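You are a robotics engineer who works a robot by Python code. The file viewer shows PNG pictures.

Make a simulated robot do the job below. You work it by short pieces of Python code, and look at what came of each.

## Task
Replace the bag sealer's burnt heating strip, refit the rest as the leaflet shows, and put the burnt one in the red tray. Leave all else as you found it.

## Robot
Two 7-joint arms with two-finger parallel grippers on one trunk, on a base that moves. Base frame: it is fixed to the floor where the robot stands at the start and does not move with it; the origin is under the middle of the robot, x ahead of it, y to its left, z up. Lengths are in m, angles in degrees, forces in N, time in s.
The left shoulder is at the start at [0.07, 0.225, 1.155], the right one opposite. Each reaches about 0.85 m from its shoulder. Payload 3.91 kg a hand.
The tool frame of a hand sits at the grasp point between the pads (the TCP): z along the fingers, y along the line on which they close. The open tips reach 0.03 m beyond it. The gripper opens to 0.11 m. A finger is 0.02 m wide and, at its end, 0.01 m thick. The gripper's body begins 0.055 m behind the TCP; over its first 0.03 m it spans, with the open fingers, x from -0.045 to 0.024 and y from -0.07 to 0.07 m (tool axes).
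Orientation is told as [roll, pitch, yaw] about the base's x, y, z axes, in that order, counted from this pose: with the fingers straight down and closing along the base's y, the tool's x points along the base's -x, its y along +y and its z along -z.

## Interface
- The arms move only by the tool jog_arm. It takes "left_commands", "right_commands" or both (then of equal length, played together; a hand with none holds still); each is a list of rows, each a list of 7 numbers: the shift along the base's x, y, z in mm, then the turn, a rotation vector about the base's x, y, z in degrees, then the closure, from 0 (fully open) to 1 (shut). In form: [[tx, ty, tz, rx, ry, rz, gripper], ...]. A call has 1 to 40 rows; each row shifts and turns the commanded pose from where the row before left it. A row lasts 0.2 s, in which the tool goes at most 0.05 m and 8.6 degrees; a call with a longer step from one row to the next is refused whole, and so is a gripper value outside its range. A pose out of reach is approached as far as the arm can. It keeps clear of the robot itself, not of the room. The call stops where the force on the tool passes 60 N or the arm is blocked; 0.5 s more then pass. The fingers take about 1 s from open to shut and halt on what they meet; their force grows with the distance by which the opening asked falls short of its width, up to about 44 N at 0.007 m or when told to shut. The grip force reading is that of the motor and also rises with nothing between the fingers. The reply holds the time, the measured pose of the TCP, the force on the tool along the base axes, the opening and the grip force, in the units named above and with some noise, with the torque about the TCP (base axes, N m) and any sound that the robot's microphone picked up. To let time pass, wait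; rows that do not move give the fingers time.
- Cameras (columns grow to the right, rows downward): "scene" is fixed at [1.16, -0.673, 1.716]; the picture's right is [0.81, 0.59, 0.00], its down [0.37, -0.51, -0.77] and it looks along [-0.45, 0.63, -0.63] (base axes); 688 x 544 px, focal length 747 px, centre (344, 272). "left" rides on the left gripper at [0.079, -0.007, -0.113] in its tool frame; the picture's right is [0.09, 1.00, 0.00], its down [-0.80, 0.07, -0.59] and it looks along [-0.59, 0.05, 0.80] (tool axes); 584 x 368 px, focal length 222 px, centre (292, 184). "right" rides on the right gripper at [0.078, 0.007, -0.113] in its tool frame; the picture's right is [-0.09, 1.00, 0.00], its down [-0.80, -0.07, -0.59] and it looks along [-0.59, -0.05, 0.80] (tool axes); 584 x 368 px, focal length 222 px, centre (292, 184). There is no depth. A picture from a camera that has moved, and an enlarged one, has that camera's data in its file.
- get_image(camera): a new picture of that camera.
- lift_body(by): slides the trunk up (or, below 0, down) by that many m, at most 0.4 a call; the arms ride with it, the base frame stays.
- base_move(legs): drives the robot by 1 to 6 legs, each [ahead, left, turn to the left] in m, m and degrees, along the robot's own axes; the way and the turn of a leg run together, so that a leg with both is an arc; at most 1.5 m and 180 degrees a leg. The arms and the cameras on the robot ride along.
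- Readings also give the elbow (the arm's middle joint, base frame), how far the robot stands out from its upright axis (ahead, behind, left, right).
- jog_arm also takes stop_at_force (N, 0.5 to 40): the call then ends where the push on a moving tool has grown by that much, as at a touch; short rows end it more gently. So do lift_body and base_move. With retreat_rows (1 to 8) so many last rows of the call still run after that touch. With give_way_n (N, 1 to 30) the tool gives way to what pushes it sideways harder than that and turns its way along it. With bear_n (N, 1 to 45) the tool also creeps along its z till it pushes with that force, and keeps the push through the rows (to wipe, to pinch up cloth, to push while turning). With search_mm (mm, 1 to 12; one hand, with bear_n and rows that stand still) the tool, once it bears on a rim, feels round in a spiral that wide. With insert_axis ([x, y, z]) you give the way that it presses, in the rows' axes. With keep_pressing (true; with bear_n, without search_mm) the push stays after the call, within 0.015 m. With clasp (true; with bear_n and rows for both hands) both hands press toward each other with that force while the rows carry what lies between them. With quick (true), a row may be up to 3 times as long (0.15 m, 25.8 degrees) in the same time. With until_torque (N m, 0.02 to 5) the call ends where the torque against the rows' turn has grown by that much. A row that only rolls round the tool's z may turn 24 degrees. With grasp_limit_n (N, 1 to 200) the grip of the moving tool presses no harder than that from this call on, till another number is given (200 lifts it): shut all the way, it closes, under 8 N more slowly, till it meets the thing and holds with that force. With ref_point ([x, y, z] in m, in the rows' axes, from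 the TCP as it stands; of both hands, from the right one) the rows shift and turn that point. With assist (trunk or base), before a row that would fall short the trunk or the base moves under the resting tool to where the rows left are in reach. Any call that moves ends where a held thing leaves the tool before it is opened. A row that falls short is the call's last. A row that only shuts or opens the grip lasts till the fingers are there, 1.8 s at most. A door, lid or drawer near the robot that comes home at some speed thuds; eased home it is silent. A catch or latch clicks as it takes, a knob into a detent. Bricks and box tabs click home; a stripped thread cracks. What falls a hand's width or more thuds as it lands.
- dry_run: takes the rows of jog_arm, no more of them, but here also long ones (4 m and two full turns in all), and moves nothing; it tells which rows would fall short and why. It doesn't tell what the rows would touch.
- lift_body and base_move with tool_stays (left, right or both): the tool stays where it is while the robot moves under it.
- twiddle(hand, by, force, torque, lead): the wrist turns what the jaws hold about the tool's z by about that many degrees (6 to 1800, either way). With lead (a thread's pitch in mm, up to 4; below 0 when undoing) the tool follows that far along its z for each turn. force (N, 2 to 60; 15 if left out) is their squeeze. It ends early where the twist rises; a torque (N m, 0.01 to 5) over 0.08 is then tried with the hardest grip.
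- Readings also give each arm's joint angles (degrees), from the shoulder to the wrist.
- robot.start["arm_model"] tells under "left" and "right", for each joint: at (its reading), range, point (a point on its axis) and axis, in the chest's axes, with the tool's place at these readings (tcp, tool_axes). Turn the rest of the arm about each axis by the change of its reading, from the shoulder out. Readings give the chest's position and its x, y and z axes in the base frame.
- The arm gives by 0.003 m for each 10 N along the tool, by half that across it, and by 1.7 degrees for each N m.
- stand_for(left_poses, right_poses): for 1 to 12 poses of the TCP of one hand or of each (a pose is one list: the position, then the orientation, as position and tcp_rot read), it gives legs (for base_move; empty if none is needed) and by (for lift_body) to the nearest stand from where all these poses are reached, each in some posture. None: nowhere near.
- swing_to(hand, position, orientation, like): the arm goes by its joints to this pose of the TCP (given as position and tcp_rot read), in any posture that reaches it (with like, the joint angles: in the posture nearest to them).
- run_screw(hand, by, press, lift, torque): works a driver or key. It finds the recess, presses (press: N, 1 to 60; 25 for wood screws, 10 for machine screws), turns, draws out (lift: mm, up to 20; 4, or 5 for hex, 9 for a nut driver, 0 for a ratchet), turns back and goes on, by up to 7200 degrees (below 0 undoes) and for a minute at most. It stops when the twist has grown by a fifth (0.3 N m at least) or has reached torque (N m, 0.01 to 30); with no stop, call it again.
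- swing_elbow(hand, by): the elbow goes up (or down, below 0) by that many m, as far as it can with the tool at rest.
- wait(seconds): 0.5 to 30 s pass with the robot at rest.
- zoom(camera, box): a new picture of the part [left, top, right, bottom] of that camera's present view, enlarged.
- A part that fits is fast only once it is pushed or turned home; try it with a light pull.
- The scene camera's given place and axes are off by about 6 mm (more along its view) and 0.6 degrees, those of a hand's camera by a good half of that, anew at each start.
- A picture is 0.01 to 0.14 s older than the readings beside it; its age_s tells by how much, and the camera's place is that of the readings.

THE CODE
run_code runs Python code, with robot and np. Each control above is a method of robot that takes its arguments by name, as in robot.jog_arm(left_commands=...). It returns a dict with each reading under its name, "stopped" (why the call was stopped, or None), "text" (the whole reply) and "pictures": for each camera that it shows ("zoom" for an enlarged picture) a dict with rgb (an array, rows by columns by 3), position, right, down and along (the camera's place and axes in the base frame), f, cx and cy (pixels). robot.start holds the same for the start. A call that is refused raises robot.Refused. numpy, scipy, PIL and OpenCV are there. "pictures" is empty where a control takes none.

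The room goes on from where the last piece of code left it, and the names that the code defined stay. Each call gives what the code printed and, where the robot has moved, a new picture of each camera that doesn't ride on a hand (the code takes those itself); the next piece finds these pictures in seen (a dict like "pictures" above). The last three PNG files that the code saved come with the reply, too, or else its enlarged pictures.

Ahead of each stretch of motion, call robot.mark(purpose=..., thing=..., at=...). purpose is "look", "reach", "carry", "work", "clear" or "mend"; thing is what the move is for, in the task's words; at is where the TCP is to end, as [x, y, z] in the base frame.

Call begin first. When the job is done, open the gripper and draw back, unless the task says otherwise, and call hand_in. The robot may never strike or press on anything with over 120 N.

Request:
begin()

```text
The code runs in /workdir/runs/start0.
time: 0.0
left_position: [0.4933, 0.2884, 1.0445]
left_tcp_rot: [-0.1, 0.2, 0.0]
left_force: [-0.1, -0.6, -0.2]
left_moment: [-0.01, -0.02, -0.04]
left_grip_width: 0.1102
left_gripper_force: 0.0
left_joint angles: [138.5, 44.1, -130.2, 96.3, -83.9, 31.9, 131.9]
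left_elbow: [0.2297, 0.4213, 1.3156]
right_position: [0.4823, -0.1997, 1.022]
right_tcp_rot: [-0.1, 0.1, 0.0]
right_force: [-0.3, 0.0, 0.0]
right_moment: [0.0, 0.01, 0.03]
right_grip_width: 0.1096
right_gripper_force: 0.0
right_joint angles: [128.1, 39.2, -116.3, 101.6, -83.8, 27.8, 147.1]
right_elbow: [0.2665, -0.4022, 1.3006]
trunk travel left (down, up): [-0.65, 0.29]
robot x, y, heading: [-0.0001, 0.0006, 0.1]
stands out: [0.547, 0.265, 0.504, 0.478]
chest position: [0.0061, 0.0011, 1.1548]
chest axes: [[1.0, 0.0, -0.0042], [0.0, 1.0, -0.0003], [0.0042, 0.0003, 1.0]]
at 0 s; pictures: scene
```

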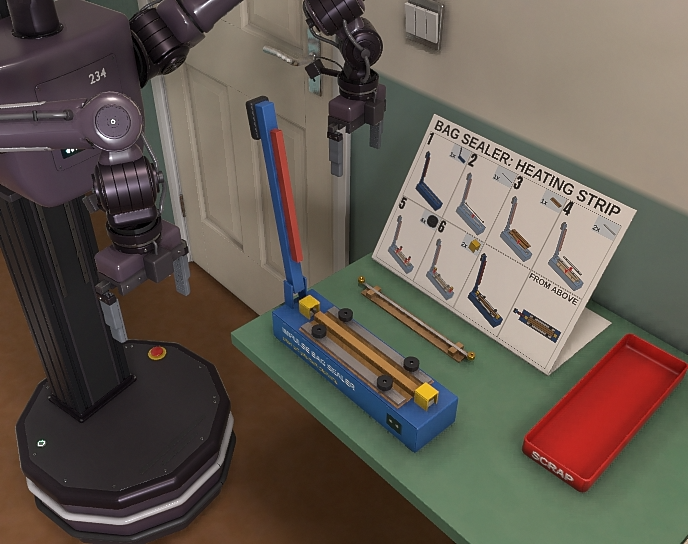

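```python
print(robot.start.keys())
from PIL import Image
def save(p,name,s=1):
    im=Image.fromarray(p['rgb'])
    if s!=1: im=im.resize((int(im.width*s),int(im.height*s)),Image.LANCZOS)
    im.save(name)
z=robot.zoom(camera='scene',box=[365,105,645,385]); save(z['pictures']['zoom'],'leaf.png')
print(z['text'])
z=robot.zoom(camera='scene',box=[260,265,490,460]); save(z['pictures']['zoom'],'sealer.png')
print(z['pictures']['zoom']['rgb'].shape)
print(robot.start['arm_model'])
```

```text
dict_keys(['stopped', 'text', 'time', 'left_position', 'left_tcp_rot', 'left_force', 'left_moment', 'left_grip_width', 'left_gripper_force', 'left_joint angles', 'left_elbow', 'right_position', 'right_tcp_rot', 'right_force', 'right_moment', 'right_grip_width', 'right_gripper_force', 'right_joint angles', 'right_elbow', 'trunk travel left (down, up)', 'robot x, y, heading', 'stands out', 'chest position', 'chest axes', 'pictures', 'arm_model'])
1.94 times; it has an f, cx and cy of its own
(544, 688, 3)
{'left': {'at': [138.45, 44.15, -130.18, 96.32, -83.85, 31.91, 131.9], 'range': [[-66.0, 170.0], [-23.0, 147.0], [-147.0, 147.0], [2.0, 144.0], [-84.0, 84.0], [-115.0, 115.0], [-172.0, 172.0]], 'point': [[0.0652, 0.1546, 0.0005], [0.0652, 0.2246, 0.0005], [0.1078, 0.2873, 0.0491], [0.224, 0.4226, 0.1618], [0.4572, 0.2581, 0.148], [0.4841, 0.2876, 0.0846], [0.4845, 0.2877, 0.0296]], 'axis': [[0.0, -1.0, -0.0003], [-0.7512, -0.0002, 0.6601], [-0.4736, -0.6964, -0.5392], [0.2772, 0.4632, -0.8418], [-0.5628, -0.6318, -0.533], [-0.7446, 0.6675, -0.005], [-0.0072, -0.0005, 1.0]], 'slides': [False, False, False, False, False, False, False], 'tcp': [0.4855, 0.2877, -0.1054], 'tool_axes': [[-1.0, -0.0005, -0.0072], [-0.0005, 1.0, 0.0005], [0.0072, 0.0005, -1.0]]}, 'right': {'at': [128.12, 39.21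, -116.3, 101.57, -83.78, 27.82, 147.14], 'range': [[-66.0, 170.0], [-23.0, 147.0], [-147.0, 147.0], [2.0, 144.0], [-84.0, 84.0], [-115.0, 115.0], [-172.0, 172.0]], 'point': [[0.0652, -0.1554, 0.0004], [0.0652, -0.2254, 0.0004], [0.1199, -0.2823, 0.0437], [0.2618, -0.4012, 0.1447], [0.4427, -0.1806, 0.1279], [0.4726, -0.1997, 0.0618], [0.473, -0.1997, 0.0068]], 'axis': [[0.0, -1.0, -0.0003], [0.6207, 0.0002, -0.7841], [0.6076, -0.6323, 0.4807], [-0.3368, 0.343, 0.8769], [0.7395, -0.4801, 0.4719], [0.5429, 0.8398, 0.0036], [0.0069, -0.0001, -1.0]], 'slides': [False, False, False, False, False, False, False], 'tcp': [0.4739, -0.1997, -0.1282], 'tool_axes': [[-1.0, 0.0004, -0.0069], [0.0004, 1.0, -0.0001], [0.0069, -0.0001, -1.0]]}}
at 0 s; pictures: leaf.png, sealer.png
```

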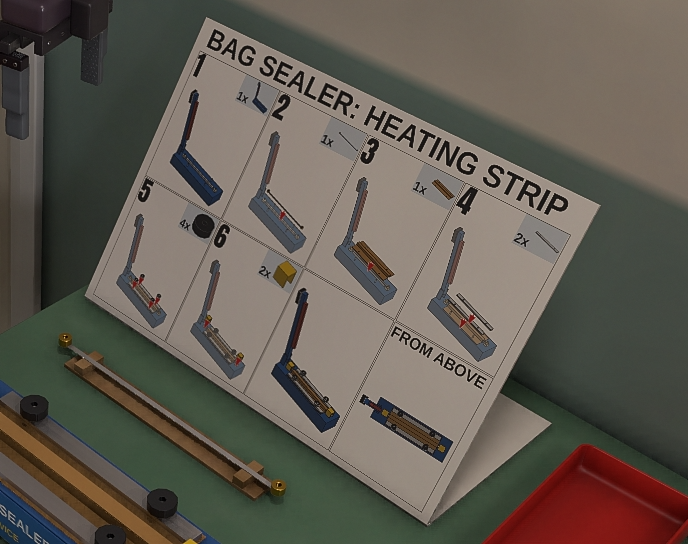

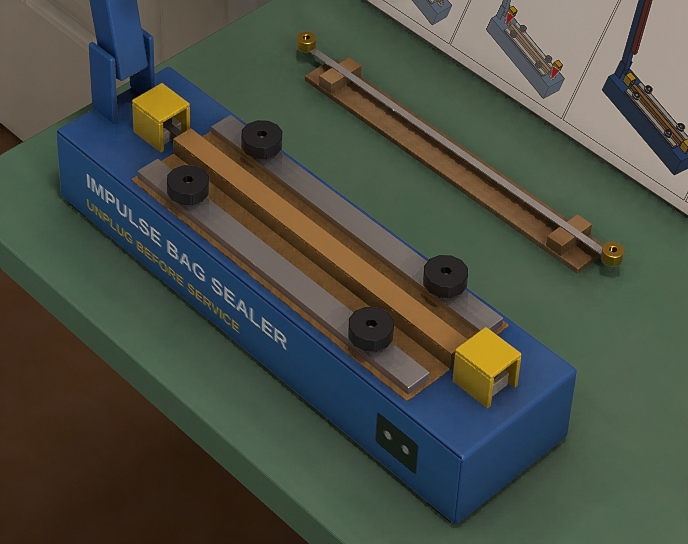

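```python
def Z(box,name,cam='scene'):
    z=robot.zoom(camera=cam,box=box); p=z['pictures']['zoom']; save(p,name); return p
Z([405,125,525,245],'a.png');Z([490,165,630,295],'b.png');Z([378,190,488,310],'c.png')
```

```text
at 0 s; pictures: a.png, b.png, c.png
```

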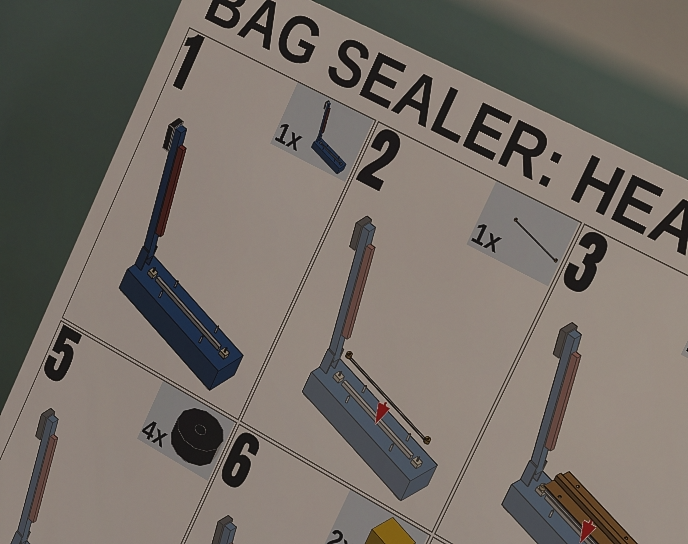

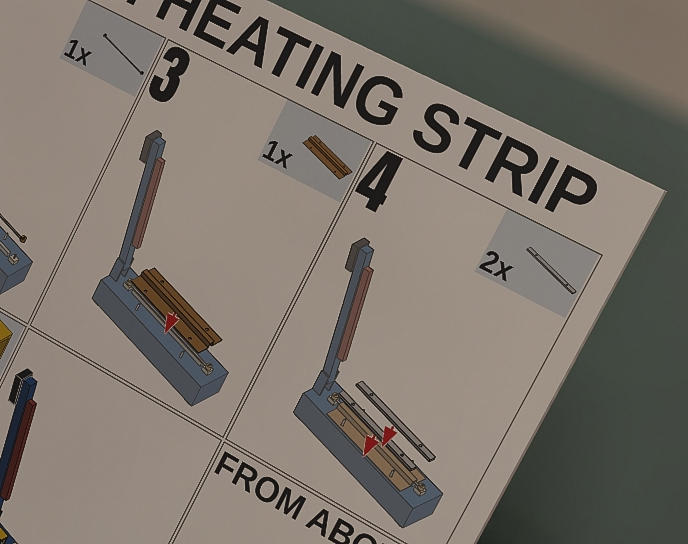

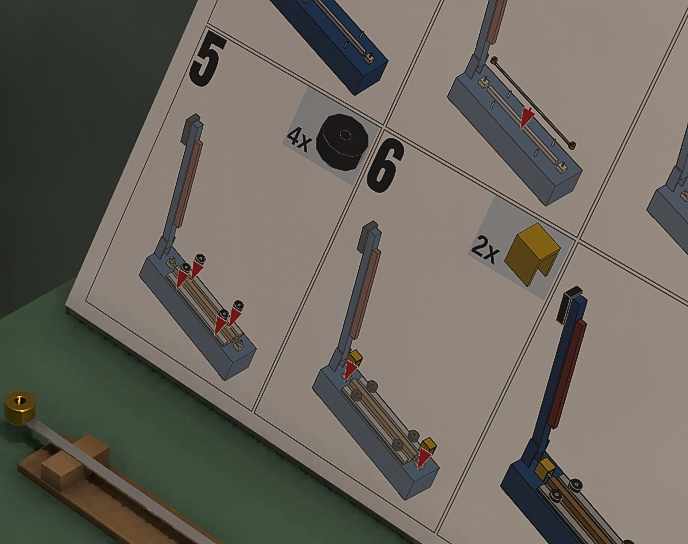

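```python
Z([460,245,580,365],'a.png')
L=robot.get_image(camera='left')['pictures']['left']; save(L,'b.png',2)
R=robot.get_image(camera='right')['pictures']['right']; save(R,'c.png',2)
print({k:v for k,v in L.items() if k!='rgb'})
print({k:v for k,v in R.items() if k!='rgb'})
print({k:v for k,v in robot.start['pictures']['scene'].items() if k!='rgb'})
```

```text
{'position': array([0.4142, 0.2815, 1.1579]), 'right': array([-8.660e-02,  9.963e-01,  3.000e-04]), 'down': array([0.8024, 0.0696, 0.5926]), 'along': array([ 0.5904,  0.0515, -0.8054]), 'f': 221.5, 'cx': 292.0, 'cy': 184.0, 'age_s': 0.041}
{'position': array([ 0.404 , -0.1931,  1.1369]), 'right': array([8.890e-02, 9.961e-01, 6.000e-04]), 'down': array([ 0.8011, -0.0718,  0.5942]), 'along': array([ 0.5918, -0.0524, -0.8043]), 'f': 221.5, 'cx': 292.0, 'cy': 184.0, 'age_s': 0.048}
{'position': array([ 1.16 , -0.673,  1.716]), 'right': array([0.8105, 0.5857, 0.    ]), 'down': array([ 0.3712, -0.5137, -0.7735]), 'along': array([-0.453 ,  0.6269, -0.6338]), 'f': 747.3, 'cx': 344.0, 'cy': 272.0, 'age_s': 0.066}
at 0 s; pictures: a.png, b.png, c.png
```

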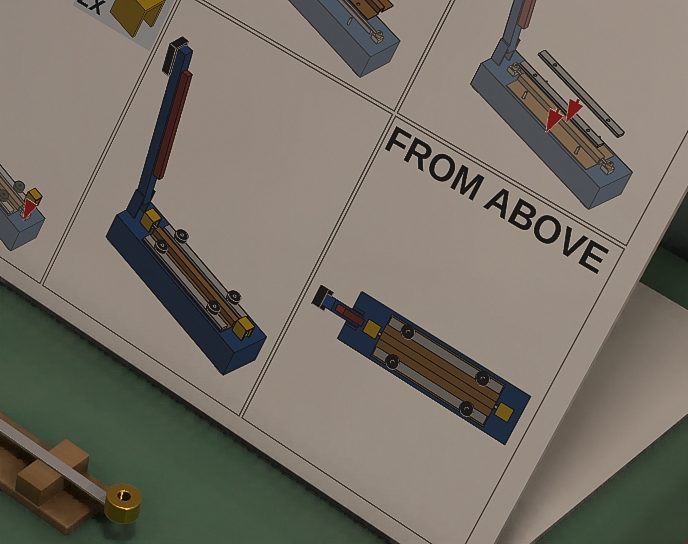

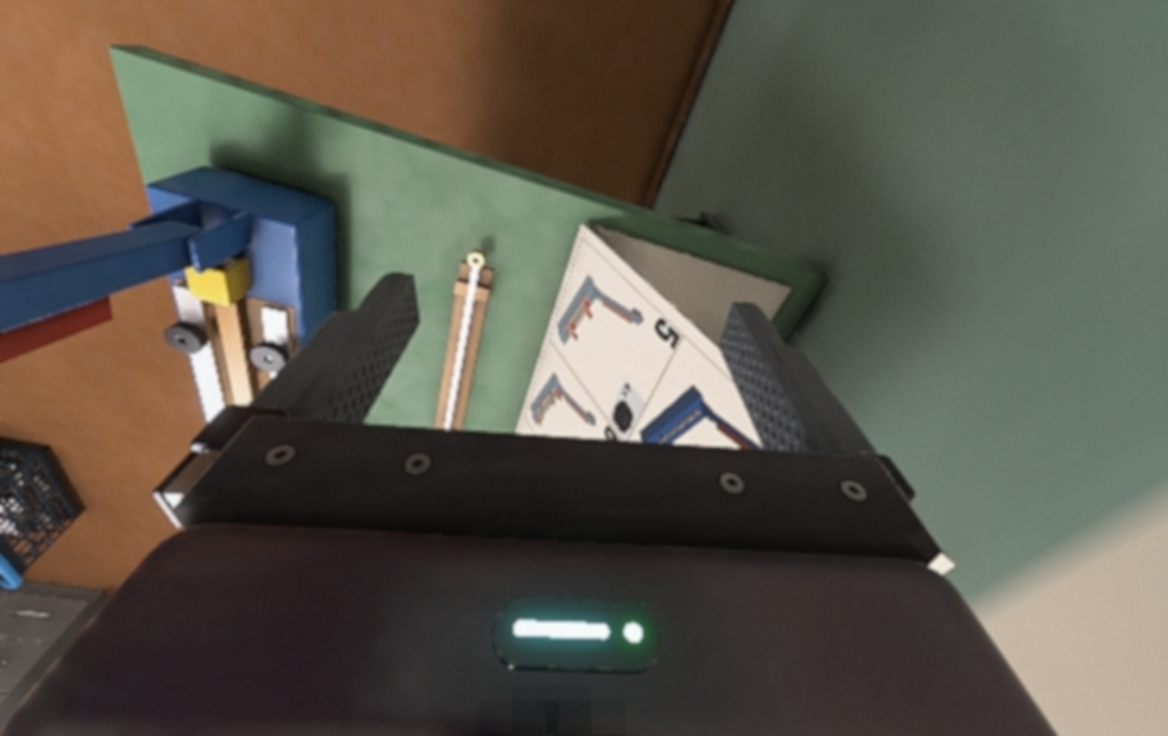

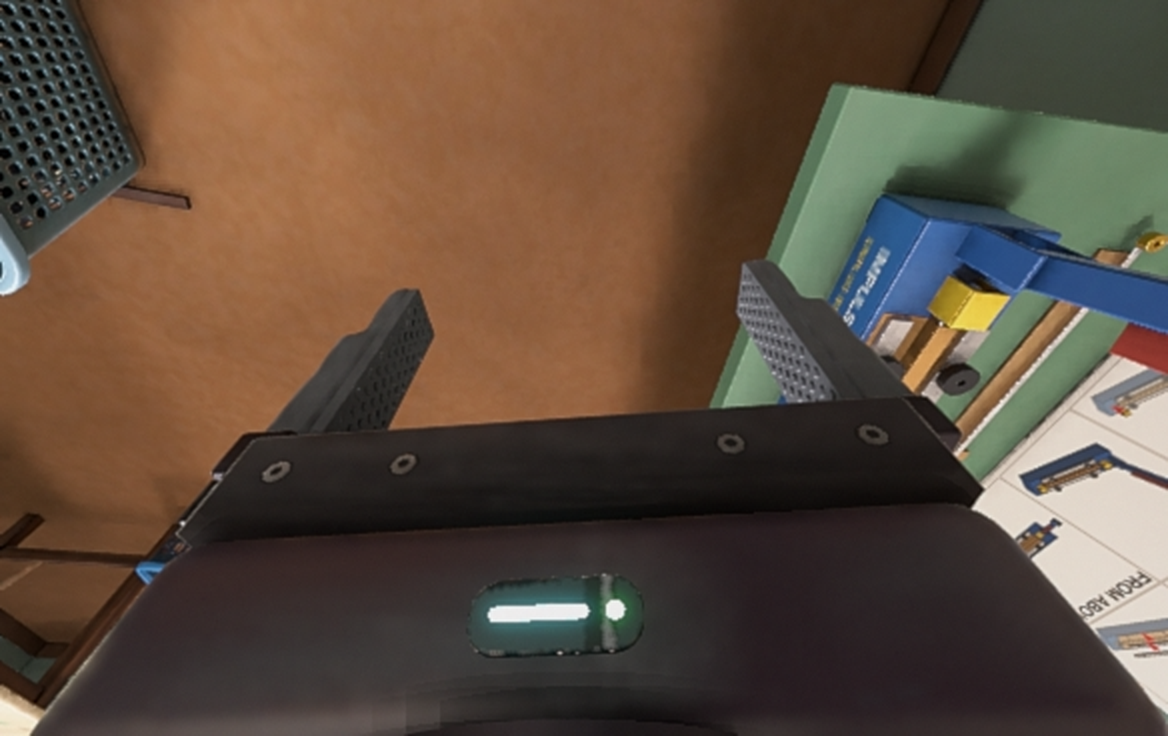

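```python
S0=robot.get_image(camera='scene')['pictures']['scene']; L0=L; R0=R
pa=Z([280,280,380,360],'a.png');pb=Z([360,345,460,425],'b.png');pc=Z([430,320,490,380],'c.png')
for p in (pa,pb,pc): print({k:v for k,v in p.items() if k!='rgb'},p['rgb'].shape)
```

```text
{'position': array([ 1.16 , -0.673,  1.716]), 'right': array([0.8105, 0.5857, 0.    ]), 'down': array([ 0.3712, -0.5137, -0.7735]), 'along': array([-0.453 ,  0.6269, -0.6338]), 'f': 5081.7, 'cx': 439.2, 'cy': -54.4, 'age_s': 0.066} (544, 688, 3)
{'position': array([ 1.16 , -0.673,  1.716]), 'right': array([0.8105, 0.5857, 0.    ]), 'down': array([ 0.3712, -0.5137, -0.7735]), 'along': array([-0.453 ,  0.6269, -0.6338]), 'f': 5081.7, 'cx': -104.8, 'cy': -496.4, 'age_s': 0.066} (544, 688, 3)
{'position': array([ 1.16 , -0.673,  1.716]), 'right': array([0.8105, 0.5857, 0.    ]), 'down': array([ 0.3712, -0.5137, -0.7735]), 'along': array([-0.453 ,  0.6269, -0.6338]), 'f': 6775.6, 'cx': -707.7, 'cy': -435.2, 'age_s': 0.066} (544, 688, 3)
at 0 s; pictures: a.png, b.png, c.png
```

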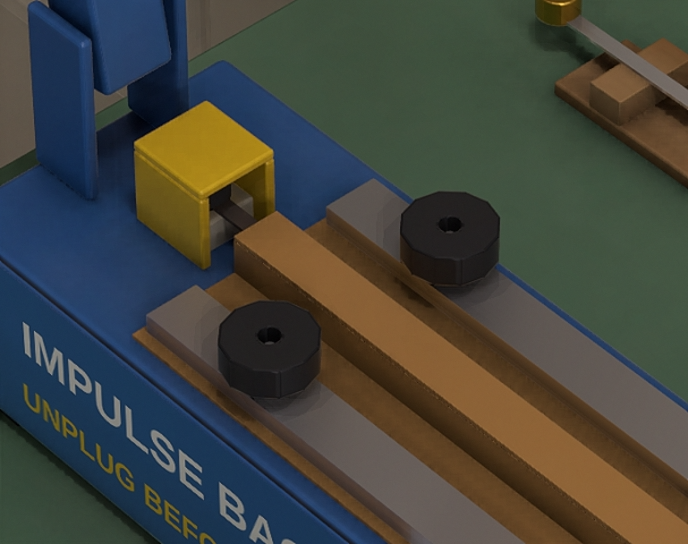

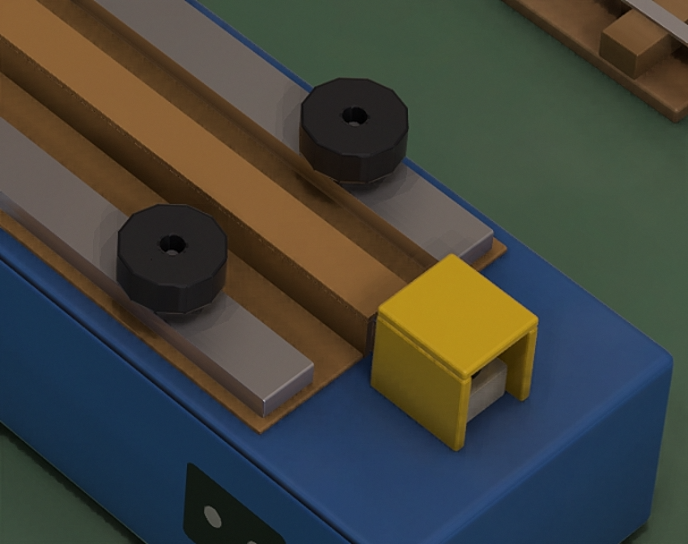

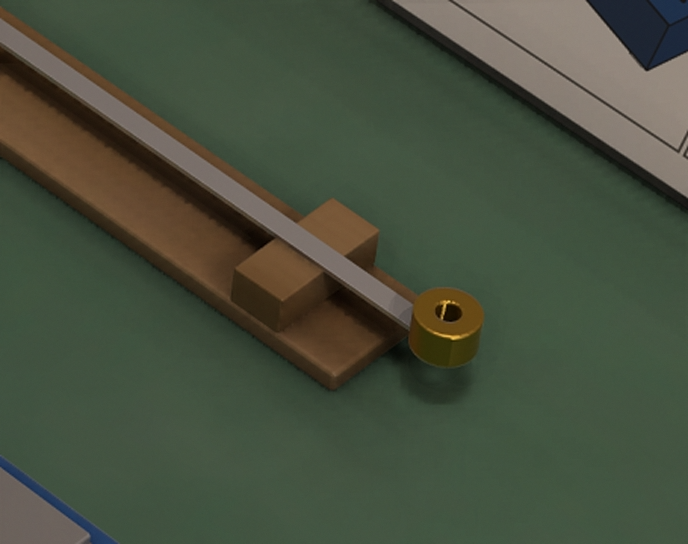

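```python
la=Z([60,70,260,230],'a.png','left');ra=Z([400,70,584,230],'b.png','right');sa=Z([345,265,405,325],'c.png')
for p in (la,ra,sa): print({k:v for k,v in p.items() if k!='rgb'},p['rgb'].shape)
```

```text
{'position': array([0.4142, 0.2815, 1.1579]), 'right': array([-8.660e-02,  9.963e-01,  3.000e-04]), 'down': array([0.8024, 0.0696, 0.5926]), 'along': array([ 0.5904,  0.0515, -0.8054]), 'f': 509.5, 'cx': 595.6, 'cy': 262.2, 'age_s': 0.041} (368, 584, 3)
{'position': array([ 0.404 , -0.1931,  1.1369]), 'right': array([8.890e-02, 9.961e-01, 6.000e-04]), 'down': array([ 0.8011, -0.0718,  0.5942]), 'along': array([ 0.5918, -0.0524, -0.8043]), 'f': 509.5, 'cx': -87.6, 'cy': 262.2, 'age_s': 0.048} (368, 584, 3)
{'position': array([ 1.16 , -0.673,  1.716]), 'right': array([0.8105, 0.5857, 0.    ]), 'down': array([ 0.3712, -0.5137, -0.7735]), 'along': array([-0.453 ,  0.6269, -0.6338]), 'f': 6775.6, 'cx': 62.9, 'cy': 63.5, 'age_s': 0.066} (544, 688, 3)
at 0 s; pictures: a.png, b.png, c.png
```

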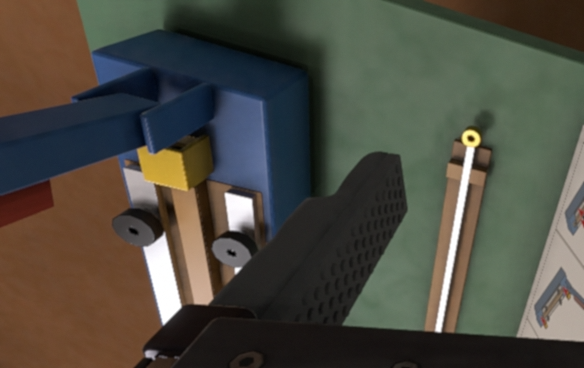

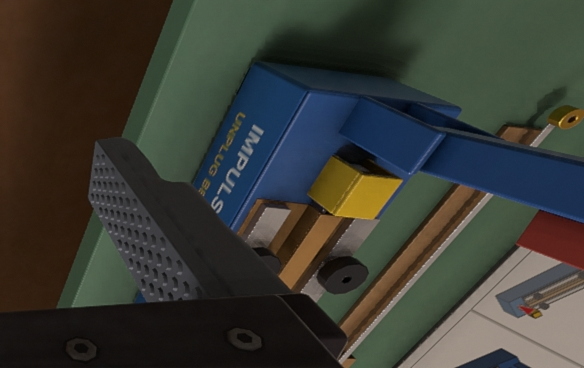

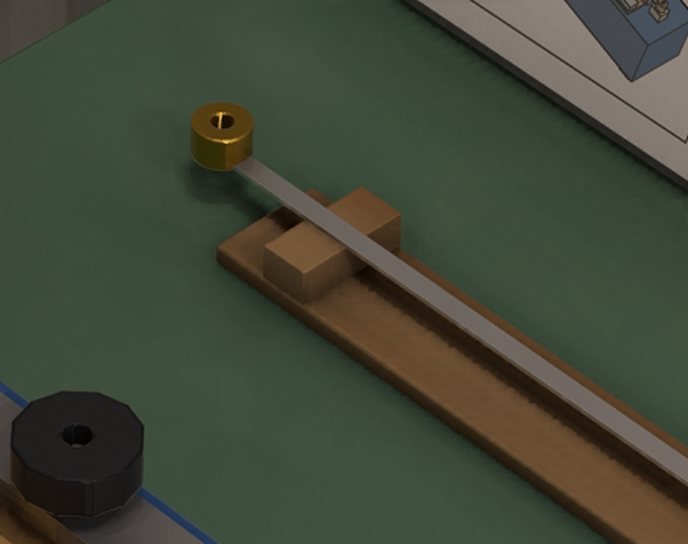

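```python
np.set_printoptions(precision=4,suppress=True,linewidth=160)
def ray(p,u,v):
    d=p['along']+p['right']*(u-p['cx'])/p['f']+p['down']*(v-p['cy'])/p['f']
    return np.array(p['position'],float),d/np.linalg.norm(d)
def tri(*obs):
    A=np.zeros((3,3));b=np.zeros(3);rs=[]
    for p,u,v in obs:
        o,d=ray(p,u,v);M=np.eye(3)-np.outer(d,d);A+=M;b+=M@o;rs.append((o,M))
    x=np.linalg.solve(A,b)
    return x,[round(float(np.linalg.norm(M@(x-o))*1000),1) for o,M in rs]
def onz(p,u,v,z):
    o,d=ray(p,u,v);return o+d*(z-o[2])/d[2]
def proj(p,X):
    r=np.array(X)-p['position'];a=r@p['along']
    return np.array([p['cx']+p['f']*(r@p['right'])/a,p['cy']+p['f']*(r@p['down'])/a])
print('NL1',tri((pa,450,224),(la,232,251),(ra,346,279)),tri((la,232,251),(ra,346,279)))
print('NR1',tri((pa,269,335),(la,130,230)))
print('eye',tri((sa,222,121),(la,471,138),(ra,569,119)),tri((la,471,138),(ra,569,119)))
print('corner top back +y',tri((pa,222,61),(la,265,99),(ra,460,108)))
print('table corner',tri((S0,231,334),(L0,55,23),(R0,424,42)),tri((L0,55,23),(R0,424,42)))
```

```text
NL1 (array([0.628 , 0.0626, 0.8845]), [3.0, 2.7, 0.5]) (array([0.6261, 0.0611, 0.8852]), [0.4, 0.4])
NR1 (array([0.6163, 0.0052, 0.886 ]), [3.3, 3.3])
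eye (array([0.5599, 0.2097, 0.8255]), [2.1, 1.4, 1.4]) (array([0.559 , 0.2085, 0.8257]), [0.6, 0.6])
corner top back +y (array([0.5302, 0.0993, 0.8616]), [2.2, 1.4, 1.6])
table corner (array([ 0.4432, -0.0248,  0.8003]), [3.0, 1.3, 2.3]) (array([ 0.4422, -0.0263,  0.8004]), [0.9, 0.9])
at 0 s; pictures: none, as the robot has not moved
```

```python
for n,p,u,v,z in [('NL1',pa,450,224,.885),('NR1',pa,269,335,.885),('NL2',pb,354,116,.885),('NR2',pb,173,244,.885),
 ('cap1 a',pa,206,101,.89),('cap1 b',pa,273,152,.89),('cap1 c',pa,204,195,.89),('cap1 d',pa,135,143,.89),
 ('cap2 a',pb,452,254,.89),('cap2 b',pb,538,319,.89),('cap2 c',pb,465,371,.89),('cap2 d',pb,378,307,.89),
 ('cap1 foot',pa,205,267,.861),('cap2 foot',pb,459,450,.861),('cap2 foot',pb,374,386,.861),('cap2 foot',pb,528,399,.861),
 ('eye1',sa,222,121,.8255),('eye2',pc,448,311,.8255),
 ('deck',pa,222,61,.861),('deck',pb,672,358,.861),('deck',S0,413,419,.861),('deck',S0,272,309,.861),
 ('barR',pa,147,315,.867),('barR',pa,196,286,.867),('barR',pb,265,402,.867),('barR',pb,313,367,.867),
 ('barL',pa,327,206,.867),('barL',pa,375,179,.867),('barL',pb,493,233,.867),
 ('cloth',pa,133,335,.862),('cloth',pb,261,432,.862),('cloth',pb,507,250,.862),
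 ('ridge',pa,234,237,.878),('ridge',pa,275,211,.878),('ridge',pb,368,318,.878),
 ('tray',S0,629,334,.83),('tray',S0,523,441,.83),('tray',S0,585,480,.83),('tray',S0,688,366,.83),
 ('leaf',S0,372,257,.80),('leaf',S0,549,374,.80),('leaf',S0,611,322,.80),
 ('table',S0,231,334,.8),('table',S0,468,543,.8),('table',S0,372,256,.8)]:
    print(n,onz(p,u,v,z))
print(tri((S0,266,97),(L0,0,0)))
print(robot.start['text'])
```

```text
NL1 [0.6304 0.0644 0.885 ]
NR1 [0.6184 0.0079 0.885 ]
NL2 [0.777  0.0332 0.885 ]
NR2 [ 0.7653 -0.0228  0.885 ]
cap1 a [0.5584 0.0611 0.89  ]
cap1 b [0.5833 0.0557 0.89  ]
cap1 c [0.5793 0.0335 0.89  ]
cap1 d [0.5539 0.0386 0.89  ]
cap2 a [0.8184 0.0064 0.89  ]
cap2 b [0.843  0.0011 0.89  ]
cap2 c [ 0.8378 -0.0206  0.89  ]
cap2 d [ 0.8133 -0.0161  0.89  ]
cap1 foot [0.5753 0.0376 0.861 ]
cap2 foot [ 0.8369 -0.0177  0.861 ]
cap2 foot [ 0.8125 -0.013   0.861 ]
cap2 foot [0.8417 0.0035 0.861 ]
eye1 [0.5609 0.2118 0.8255]
eye2 [0.8208 0.1571 0.8255]
deck [0.531  0.1017 0.861 ]
deck [0.8615 0.0322 0.861 ]
deck [ 0.828  -0.0421  0.861 ]
deck [0.5078 0.0204 0.861 ]
barR [0.5785 0.0109 0.867 ]
barR [0.5818 0.026  0.867 ]
barR [ 0.7982 -0.0354  0.867 ]
barR [ 0.8013 -0.0209  0.867 ]
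barL [0.5903 0.0678 0.867 ]
barL [0.594  0.0829 0.867 ]
barL [0.8131 0.0361 0.867 ]
cloth [0.5767 0.0075 0.862 ]
cloth [ 0.7999 -0.0392  0.862 ]
cloth [0.8162 0.0377 0.862 ]
ridge [0.5861 0.036  0.878 ]
ridge [0.5885 0.0493 0.878 ]
ridge [ 0.8082 -0.0105  0.878 ]
tray [1.0164 0.3522 0.83  ]
tray [0.9684 0.0402 0.83  ]
tray [1.0679 0.029  0.83  ]
tray [1.1197 0.3352 0.83  ]
leaf [0.5228 0.3036 0.8   ]
leaf [0.937  0.2158 0.8   ]
leaf [0.9748 0.3983 0.8   ]
table [ 0.4451 -0.0224  0.8   ]
table [ 0.9758 -0.1342  0.8   ]
table [0.521  0.3062 0.8   ]
(array([0.3891, 0.2177, 1.1238]), [33.5, 33.5])
time: 0.0
left_position: [0.4933, 0.2884, 1.0445]
left_tcp_rot: [-0.1, 0.2, 0.0]
left_force: [-0.1, -0.6, -0.2]
left_moment: [-0.01, -0.02, -0.04]
left_grip_width: 0.1102
left_gripper_force: 0.0
left_joint angles: [138.5, 44.1, -130.2, 96.3, -83.9, 31.9, 131.9]
left_elbow: [0.2297, 0.4213, 1.3156]
right_position: [0.4823, -0.1997, 1.022]
right_tcp_rot: [-0.1, 0.1, 0.0]
right_force: [-0.3, 0.0, 0.0]
right_moment: [0.0, 0.01, 0.03]
right_grip_width: 0.1096
right_gripper_force: 0.0
right_joint angles: [128.1, 39.2, -116.3, 101.6, -83.8, 27.8, 147.1]
right_elbow: [0.2665, -0.4022, 1.3006]
trunk travel left (down, up): [-0.65, 0.29]
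robot x, y, heading: [-0.0001, 0.0006, 0.1]
stands out: [0.547, 0.265, 0.504, 0.478]
chest position: [0.0061, 0.0011, 1.1548]
chest axes: [[1.0, 0.0, -0.0042], [0.0, 1.0, -0.0003], [0.0042, 0.0003, 1.0]]
at 0 s; pictures: none, as the robot has not moved
```

```python
for n,p,u,v in [('bask corner',R0,70,82),('bask top',R0,12,143),('bask edge',R0,36,0),('leg',R0,94,101),('leg2',R0,18,260),('leg3',R0,70,280),('blue',R0,72,285),('Lb',L0,40,255),('Lb',L0,22,222),('cab',L0,52,296),('Lblue',L0,8,290)]:
    print(n,[onz(p,u,v,z)[:2] for z in (0,0.3,0.6)])
Z([0,0,200,150],'a.png','right');Z([0,200,150,368],'b.png','right');Z([0,190,150,368],'c.png','left')
ax=np.array([np.cos(np.radians(-12)),np.sin(np.radians(-12)),0]); lat=np.array([-ax[1],ax[0],0])
def onplane(p,u,v,P,n):
    o,d=ray(p,u,v);return o+d*((np.array(P)-o)@n)/(d@n)
for u,v in [(265,97),(249,100),(253,138),(300,285),(283,130),(300,260)]:
    print(onplane(S0,u,v,[0.567,0.047,0],lat))
print(robot.stand_for(right_poses=[[0.83,-0.01,0.88,0,0,-12],[0.57,0.047,0.88,0,0,-12],[1.04,0.19,0.85,0,0,-12],[0.69,0.185,0.83,0,0,-12]]))
```

```text
bask corner [array([ 0.545 , -1.2659]), array([ 0.5078, -0.9828]), array([ 0.4706, -0.6997])]
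bask top [array([ 0.8154, -1.8062]), array([ 0.7069, -1.3805]), array([ 0.5983, -0.9549])]
bask edge [array([ 0.2495, -1.1947]), array([ 0.2903, -0.9304]), array([ 0.3311, -0.6661])]
leg [array([ 0.6387, -1.2065]), array([ 0.5768, -0.9391]), array([ 0.5149, -0.6717])]
leg2 [array([ 1.835 , -2.6691]), array([ 1.4574, -2.0157]), array([ 1.0798, -1.3624])]
leg3 [array([ 2.1693, -2.4402]), array([ 1.7035, -1.8472]), array([ 1.2376, -1.2543])]
blue [array([ 2.2538, -2.4809]), array([ 1.7657, -1.8772]), array([ 1.2776, -1.2735])]
Lb [array([ 2.1933, -1.7111]), array([ 1.7323, -1.1948]), array([ 1.2714, -0.6786])]
Lb [array([ 1.7851, -1.6113]), array([ 1.4299, -1.1209]), array([ 1.0747, -0.6305])]
cab [array([ 2.908, -1.99 ]), array([ 2.2619, -1.4015]), array([ 1.6158, -0.813 ])]
Lblue [array([ 2.821, -2.363]), array([ 2.1974, -1.6778]), array([ 1.5738, -0.9927])]
[0.4872 0.064  1.2292]
[0.4469 0.0725 1.2094]
[0.4487 0.0721 1.1464]
[0.5464 0.0514 0.9124]
[0.5248 0.056  1.1916]
[0.5495 0.0507 0.9673]
{'stopped': None, 'text': 'legs: [[0.45, -0.15, 0.0], [0.0, 0.0, 60.0]]\nby: -0.1', 'legs': [[0.45, -0.15, 0.0], [0.0, 0.0, 60.0]], 'by': -0.1, 'pictures': {}}
at 0 s; pictures: scene, a.png, b.png, c.png
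```

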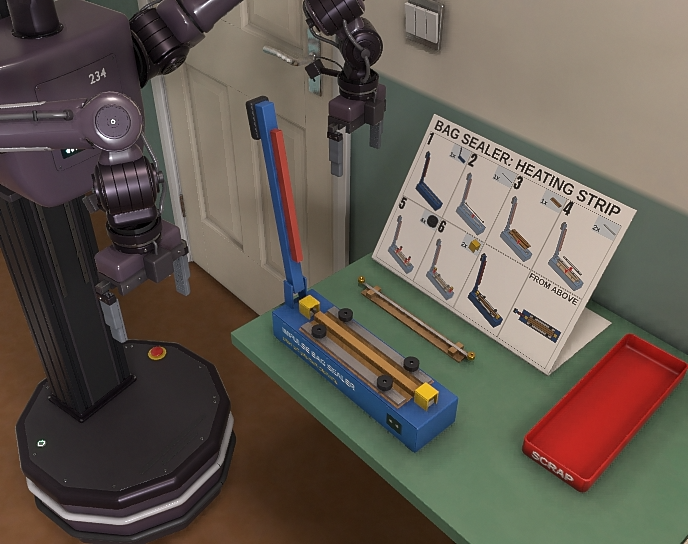

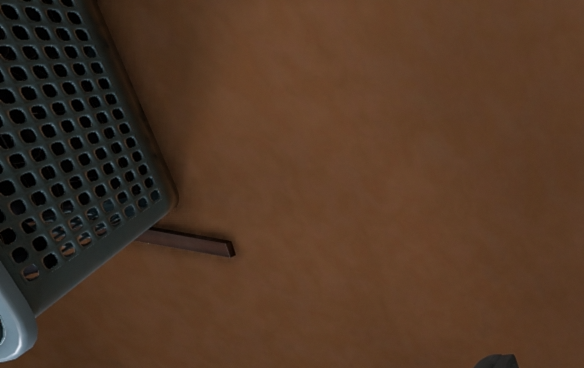

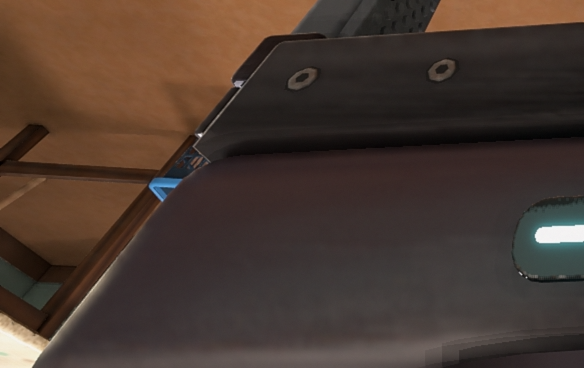

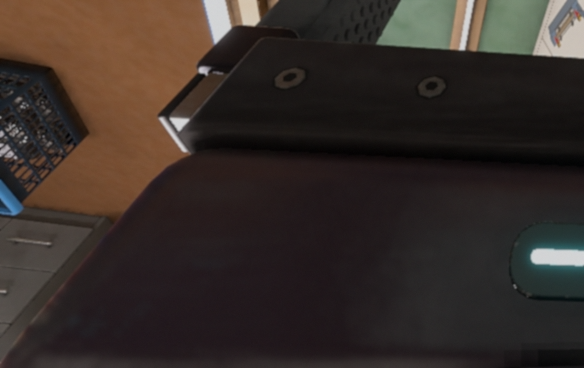

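```python
h1=Z([245,225,355,325],'a.png');h2=Z([215,85,335,195],'b.png');h3=Z([0,60,150,200],'c.png','left')
for p in (h1,h2,h3): print({k:v for k,v in p.items() if k in('f','cx','cy')},p['rgb'].shape)
```

```text
{'f': 4065.4, 'cx': 583.4, 'cy': 255.7} (544, 688, 3)
{'f': 3695.8, 'cx': 685.2, 'cy': 924.8} (544, 688, 3)
{'f': 582.3, 'cx': 767.5, 'cy': 325.9} (368, 584, 3)
at 0 s; pictures: a.png, b.png, c.png
```

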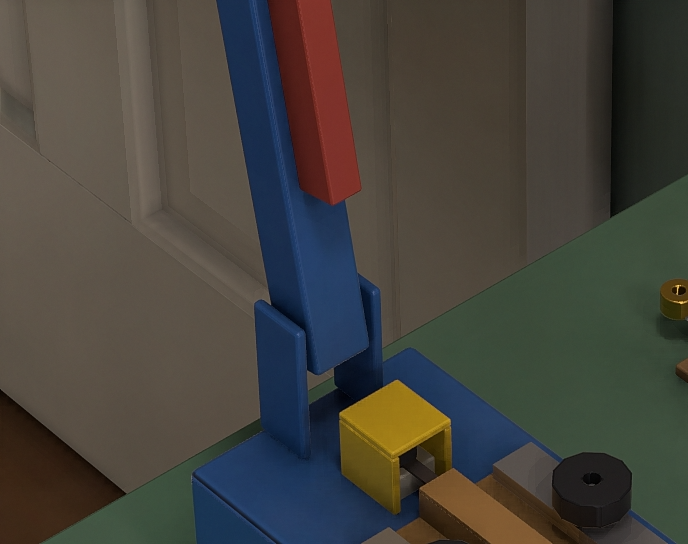

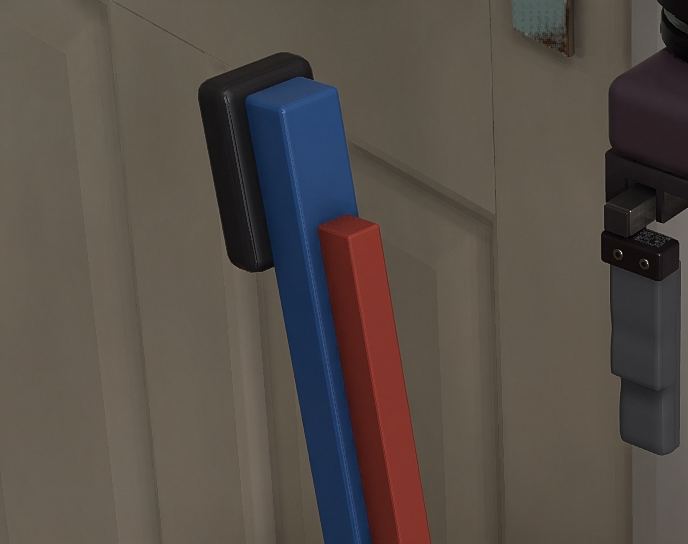

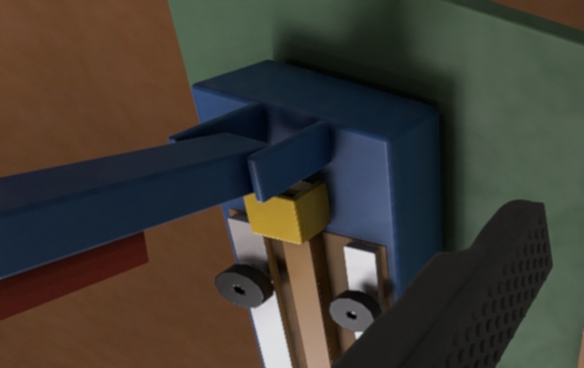

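```python
from scipy.spatial.transform import Rotation as Rot
from scipy.optimize import least_squares
N=[onz(p,u,v,.885) for p,u,v in [(pa,450,224),(pa,269,335),(pb,354,116),(pb,173,244)]]
O=np.mean(N,0);O[2]=0
d=(N[2]+N[3]-N[0]-N[1]);th=np.arctan2(d[1],d[0]);print(O,np.degrees(th))
ax=np.array([np.cos(th),np.sin(th),0]); lat=np.array([-ax[1],ax[0],0]); ez=np.array([0,0,1.])
def toS(X): r=np.array(X)-O; return np.array([r@ax,r@lat,r[2]])
def toW(s): return O+ax*s[0]+lat*s[1]+ez*s[2]
def onl(p,u,v,l): return toS(onplane(p,u,v,O+lat*l,lat))
print([toS(n) for n in N])
print('pad bottom',onl(h1,332,204,-.007),onl(h1,360,191,.007),'pad top',onl(h2,349,234,-.007),onl(h2,379,224,.007))
print('arm top',onl(h2,284,110,-.012),onl(h2,337,88,.012),'arm bottom',onl(h1,318,374,-.012),onl(h1,368,347,.012))
print('cheek',onl(h1,300,330,-.02),onl(h1,305,459,-.02),onl(h1,380,290,.02))
print('cap1', [onl(pa,u,v,-.0115) for u,v in [(204,195),(135,143),(205,267),(137,213)]],[onl(pa,u,v,.0115) for u,v in [(206,101),(273,152)]])
print('cap2', [onl(pb,u,v,-.0115) for u,v in [(465,371),(378,307),(459,450),(372,384)]],[onl(pb,u,v,.0115) for u,v in [(452,254),(538,319)]])
print('ridge',onl(pa,234,237,-.007),onl(pa,275,211,.007),onl(pa,235,273,-.007),onl(pb,368,318,-.007),onl(pb,363,355,-.007))
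for u,v in [(173,313),(173,288)]: print('nut front',toS(onplane(pb,u,v,N[3]+0.01*np.array([0.5,-0.86,0]),np.array([0.5,-0.86,0]))))
print('nut dia',np.linalg.norm(onz(pb,117,250,.885)-onz(pb,228,243,.885)))
print('bar',onl(pb,265,402,-.0365),onl(pb,265,416,-.0365),onl(pb,313,367,-.021),onl(pb,261,432,-.04))
for n,X in [('eye1',[0.5609,0.2118,0.8255]),('eye2',[0.8208,0.1571,0.8255]),('tray',[1.0164,0.3522,.83]),('tray',[0.9684,0.0402,.83]),('tray',[1.0679,0.029,.83]),('tray',[1.1197,.3352,.83]),('leaf',[.5228,.3036,.8]),('leaf',[.937,.2158,.8]),('tab',[.4451,-.0224,.8]),('tab',[.9758,-.1342,.8]),('deck',[.531,.1017,.861]),('deck',[.8615,.0322,.861]),('deck',[.5078,.0204,.861])]: print(n,toS(X))
print('leaf top',tri((S0,434,114),(S0,434.1,114)) if 0 else [onl(S0,434,114,l) for l in (.33,.36,.39)],[onl(S0,636,209,l) for l in (.33,.36,.39)])
AM=robot.start['arm_model']
def fk(hand,q,allpts=False):
    m=AM[hand];R=np.eye(3);t=np.zeros(3);pts=[]
    for i in range(7):
        P=np.array(m['point'][i]);a=np.array(m['axis'][i]);a/=np.linalg.norm(a)
        pts.append(R@P+t)
        Ri=Rot.from_rotvec(a*np.radians(q[i]-m['at'][i])).as_matrix()
        t=R@(P-Ri@P)+t;R=R@Ri
    T=R@np.array(m['tool_axes']).T;p=R@np.array(m['tcp'])+t
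    return (p,T,pts) if allpts else (p,T)
print(fk('right',[0,0,0,0,0,0,0],True))
```

```text
[0.6978 0.0207 0.    ] -11.90975442430304
[array([-0.0749,  0.0289,  0.885 ]), array([-0.075 , -0.0289,  0.885 ]), array([0.0749, 0.0286, 0.885 ]), array([ 0.075 , -0.0286,  0.885 ])]
pad bottom [-0.1499 -0.007   0.9661] [-0.1541  0.007   0.9611] pad top [-0.1859 -0.007   1.1862] [-0.1897  0.007   1.1828]
arm top [-0.2068 -0.012   1.2198] [-0.2129  0.012   1.2164] arm bottom [-0.1547 -0.012   0.8994] [-0.1599  0.012   0.8931]
cheek [-0.1519 -0.02    0.9234] [-0.1531 -0.02    0.8702] [-0.1628  0.02    0.9099]
cap1 [array([-0.1191, -0.0115,  0.8894]), array([-0.1453, -0.0115,  0.889 ]), array([-0.1198, -0.0115,  0.8651]), array([-0.1459, -0.0115,  0.8654])] [array([-0.1456,  0.0115,  0.889 ]), array([-0.1202,  0.0115,  0.8888])]
cap2 [array([ 0.1455, -0.0115,  0.89  ]), array([ 0.1202, -0.0115,  0.8891]), array([ 0.1462, -0.0115,  0.865 ]), array([ 0.1204, -0.0115,  0.8644])] [array([0.1205, 0.0115, 0.8891]), array([0.1456, 0.0115, 0.8891])]
ridge [-0.1137 -0.007   0.8765] [-0.1147  0.007   0.8758] [-0.1138 -0.007   0.8645] [ 0.1139 -0.007   0.8769] [ 0.1134 -0.007   0.8644]
nut front [ 0.0824 -0.0354  0.8738]
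nut front [ 0.0822 -0.0356  0.8818]
nut dia 0.024475566081822765
bar [ 0.1119 -0.0365  0.8707] [ 0.1122 -0.0365  0.8663] [ 0.1114 -0.021   0.8696] [ 0.1145 -0.04    0.8658]
eye1 [-0.1733  0.1588  0.8255]
eye2 [0.0922 0.1589 0.8255]
tray [0.2434 0.3901 0.83  ]
tray [0.2608 0.0749 0.83  ]
tray [0.3605 0.0845 0.83  ]
tray [0.348  0.3948 0.83  ]
leaf [-0.2296  0.2407  0.8   ]
leaf [0.1938 0.2403 0.8   ]
tab [-0.2383 -0.0943  0.8   ]
tab [ 0.304  -0.0942  0.8   ]
deck [-0.1799  0.0449  0.861 ]
deck [0.1578 0.0451 0.861 ]
deck [-0.1858 -0.0395  0.861 ]
leaf top [array([-0.1765,  0.33  ,  1.1017]), array([-0.2018,  0.36  ,  1.0815]), array([-0.2272,  0.39  ,  1.0613])] [array([0.2177, 0.33  , 1.1015]), array([0.2053, 0.36  , 1.0813]), array([0.1929, 0.39  , 1.0611])]
(array([ 0.0687, -0.2251, -0.8497]), array([[-1.    , -0.0001,  0.0042],
       [-0.0001,  1.    ,  0.0003],
       [-0.0042,  0.0003, -1.    ]]), [array([ 0.0652, -0.1554,  0.0004]), array([ 0.0652, -0.2254,  0.0004]), array([ 0.0656, -0.2253, -0.0897]), array([ 0.0864, -0.2253, -0.2995]), array([ 0.0677, -0.2252, -0.5847]), array([ 0.0679, -0.2251, -0.6597]), array([ 0.0681, -0.2251, -0.7147])])
at 0 s; pictures: none, as the robot has not moved
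```

```python
def Rs(psi=0,lean=0,side=0):
    # tool axes in the base frame: tool x along +a (camera away from hinge), lean toward +a
    B=np.column_stack([ax,-lat,-ez])
    return Rot.from_rotvec(ez*np.radians(psi)).as_matrix()@Rot.from_rotvec(ax*np.radians(side)).as_matrix()@Rot.from_rotvec(lat*np.radians(lean)).as_matrix()@B
R00=np.diag([-1.,1,-1])
def rpy2R(r): return Rot.from_euler('xyz',r,degrees=True).as_matrix()@R00
def R2rpy(R): return Rot.from_matrix(R@R00.T).as_euler('xyz',degrees=True)
print(Rs(0,25)[:,2],R2rpy(Rs()))
def ik(hand,p,R,q0,w=0.002):
    rg=np.array(AM[hand]['range']);mid=rg.mean(1);half=(rg[:,1]-rg[:,0])/2
    def f(q):
        pp,T=fk(hand,q)
        return np.r_[(pp-p)*10,Rot.from_matrix(T@R.T).as_rotvec()*2,w*5*((q-mid)/half)**3]
    r=least_squares(f,np.clip(q0,rg[:,0]+1,rg[:,1]-1),bounds=(rg[:,0],rg[:,1]),max_nfev=40,x_scale=57)
    return r.x,np.linalg.norm(r.fun[:6]),np.min(np.minimum(r.x-rg[:,0],rg[:,1]-r.x))
keys={'cap1':([-.12,0,.902],Rs(0,25)),'cap2':([.133,0,.905],Rs()),'n1':([-.075,.029,.908],Rs(60)),'n2':([-.075,-.029,.908],Rs(-60)),'n3':([.075,-.029,.908],Rs(-60)),'n4':([.075,.029,.908],Rs(60)),'spare':([-.04,.159,.845],Rs()),'park':([.31,-.05,.83],Rs()),'tray':([.305,.235,.84],Rs(-90)),'trayb':([.305,.235,.84],Rs(90))}
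def study(a,l,hd,lift,verbose=True):
    c=toW([a,l,1.155+lift]);Rb=Rot.from_euler('z',np.degrees(th)+hd,degrees=True).as_matrix()
    q=np.array([60,40,-50,90,-40,-40,60.]);out={}
    for k,(s,R) in keys.items():
        qq,e,m=ik('right',Rb.T@(toW(s)-c),Rb.T@R,q)
        el=toS(Rb@fk('right',qq,True)[2][3]+c)
        if verbose: print(k,qq.round(0),round(e,3),round(m),el.round(2))
study(-.10,-.42,90,.15)
print()
study(-.10,-.40,75,.15)
print(toS(S0['position']),toS(onz(S0,684,543,.8)))
print(robot.dry_run(right_commands=[[0,0,-100,0,0,90,0]]))
```

```text
[-0.4135  0.0872 -0.9063] [  0.       0.     168.0902]
cap1 [ 66.  29. -91.  96. -56. -10.  59.] 0.0 28 [ 0.25 -0.11  1.2 ]
cap2 [  86.   51. -112.  105.  -66.   -8.   53.] 0.0 18 [ 0.35 -0.15  1.29]
n1 [  85.   13. -110.   86.  -69.   -3.   13.] 0.0 15 [ 0.18 -0.06  1.28]
n2 [  86.   16. -111.   99.  -69.   -7.  142.] 0.0 15 [ 0.19 -0.06  1.28]
n3 [  86.   44. -113.  110.  -67.  -11.  125.] 0.0 17 [ 0.32 -0.13  1.28]
n4 [  89.   38. -114.   98.  -65.   -4.   -0.] 0.0 19 [ 0.3  -0.11  1.29]
spare [ 71.  -2. -97.  30. -71.  -4.  32.] 0.0 13 [ 0.1  -0.07  1.21]
park [ 50.  74. -83.  95. -59. -13.  17.] 0.0 25 [ 0.41 -0.27  1.24]
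tray [ 61.  15.   8.   7.   0. -67. -17.] 0.106 5 [ 0.21 -0.09  1.18]
trayb [  71.   15. -147.   10.  -38.   48.  -58.] 0.224 0 [ 0.19 -0.08  1.2 ]

cap1 [ 69.  10. -95.  86. -58.  -6.  55.] 0.0 26 [ 0.24 -0.14  1.2 ]
cap2 [  87.   30. -112.   96.  -67.   -5.   50.] 0.0 17 [ 0.33 -0.17  1.28]
n1 [  87.   -7. -114.   75.  -67.    4.    9.] 0.0 16 [ 0.16 -0.1   1.28]
n2 [  86.   -3. -112.   89.  -68.   -3.  137.] 0.0 16 [ 0.18 -0.1   1.28]
n3 [  89.   23. -115.  102.  -65.   -6.  123.] 0.0 19 [ 0.31 -0.15  1.29]
n4 [  88.   17. -114.   88.  -66.   -1.   -4.] 0.0 18 [ 0.28 -0.13  1.29]
spare [ 50. -20. -28.  24. -37. -73. -36.] 0.0 3 [ 0.09 -0.15  1.14]
park [ 67.  54. -99.  87. -62. -12.  16.] 0.0 22 [ 0.4  -0.28  1.23]
tray [ 62.   0.   0.   7.   0. -63. -15.] 0.361 5 [ 0.21 -0.13  1.18]
trayb [  73.    1. -147.   11.  -37.   42.  -58.] 0.481 0 [ 0.2  -0.12  1.2 ]
[ 0.5955 -0.5834  1.716 ] [0.4986 0.1202 0.8   ]
{'stopped': None, 'text': 'every row is in reach', 'every row is in reach': '', 'pictures': {}}
at 0 s; pictures: scene
```

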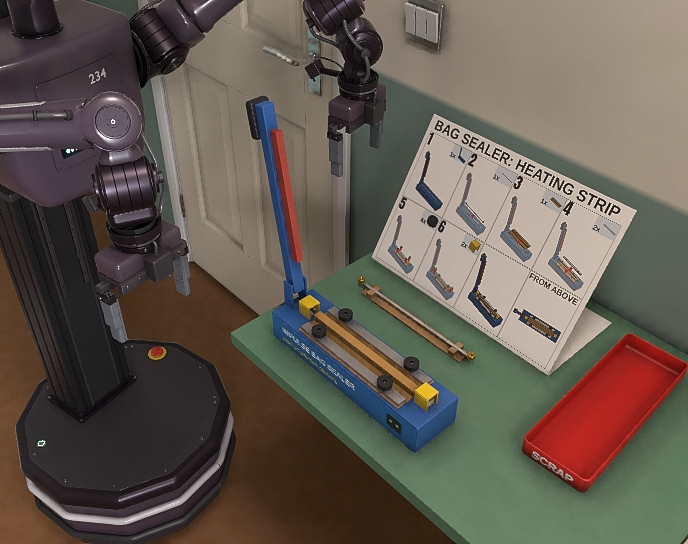

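```python
keys['tray']=([.305,.225,.835],Rs(-90));keys['trayb']=([.305,.225,.835],Rs(-90,15));keys['trayc']=([.305,.15,.835],Rs(-90))
study(-.09,-.36,90,.12);print();study(-.11,-.35,85,.10)
Z([0,0,230,300],'a.png')
```

```text
cap1 [ 71.  31. -96. 110. -56. -14.  71.] 0.0 28 [ 0.27 -0.04  1.19]
cap2 [  92.   56. -116.  121.  -69.  -11.   62.] 0.0 15 [ 0.37 -0.11  1.27]
n1 [  91.   14. -111.  101.  -69.   -3.   26.] 0.0 15 [0.19 0.   1.28]
n2 [  94.   13. -115.  112.  -67.   -5.  157.] 0.0 15 [0.18 0.   1.29]
n3 [  93.   45. -117.  125.  -68.  -12.  137.] 0.0 16 [ 0.34 -0.07  1.28]
n4 [  94.   42. -116.  114.  -67.   -6.   10.] 0.0 17 [ 0.32 -0.06  1.28]
spare [  78.   11. -105.   65.  -69.   -3.   55.] 0.0 15 [ 0.17 -0.    1.21]
park [ 34.  85. -69. 111. -58. -16.  20.] 0.0 26 [ 0.43 -0.26  1.24]
tray [  75.   33. -103.   35.  -67.   10.   96.] 0.0 17 [ 0.28 -0.04  1.2 ]
trayb [ 60.  50. -75.  61. -58. -13.  93.] 0.0 26 [ 0.35 -0.11  1.18]
trayc [ 71.  53. -94.  67. -68.  -3. 104.] 0.0 16 [ 0.36 -0.11  1.21]

cap1 [  78.   28. -100.  112.  -55.   -9.   73.] 0.0 29 [ 0.27 -0.05  1.19]
cap2 [  98.   53. -118.  121.  -69.   -6.   61.] 0.0 15 [ 0.36 -0.13  1.27]
n1 [  94.   12. -111.  103.  -70.   -0.   25.] 0.0 14 [ 0.19 -0.01  1.27]
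n2 [  95.   12. -111.  114.  -69.   -4.  155.] 0.0 15 [ 0.19 -0.01  1.27]
n3 [  99.   43. -119.  126.  -68.   -8.  135.] 0.0 16 [ 0.33 -0.09  1.28]
n4 [  99.   39. -118.  115.  -67.   -3.    9.] 0.0 17 [ 0.32 -0.08  1.28]
spare [  81.    8. -107.   66.  -70.   -1.   54.] 0.0 14 [ 0.17 -0.01  1.21]
park [ 50.  83. -80. 110. -64. -14.  18.] 0.0 20 [ 0.42 -0.28  1.22]
tray [ 75.  25. -95.  24. -73.   4.  85.] 0.0 11 [ 0.25 -0.04  1.18]
trayb [ 67.  46. -84.  59. -59.  -9.  94.] 0.0 25 [ 0.34 -0.12  1.17]
trayc [ 76.  48. -99.  65. -69.  -0. 103.] 0.0 15 [ 0.35 -0.11  1.2 ]
at 0 s; pictures: a.png
```

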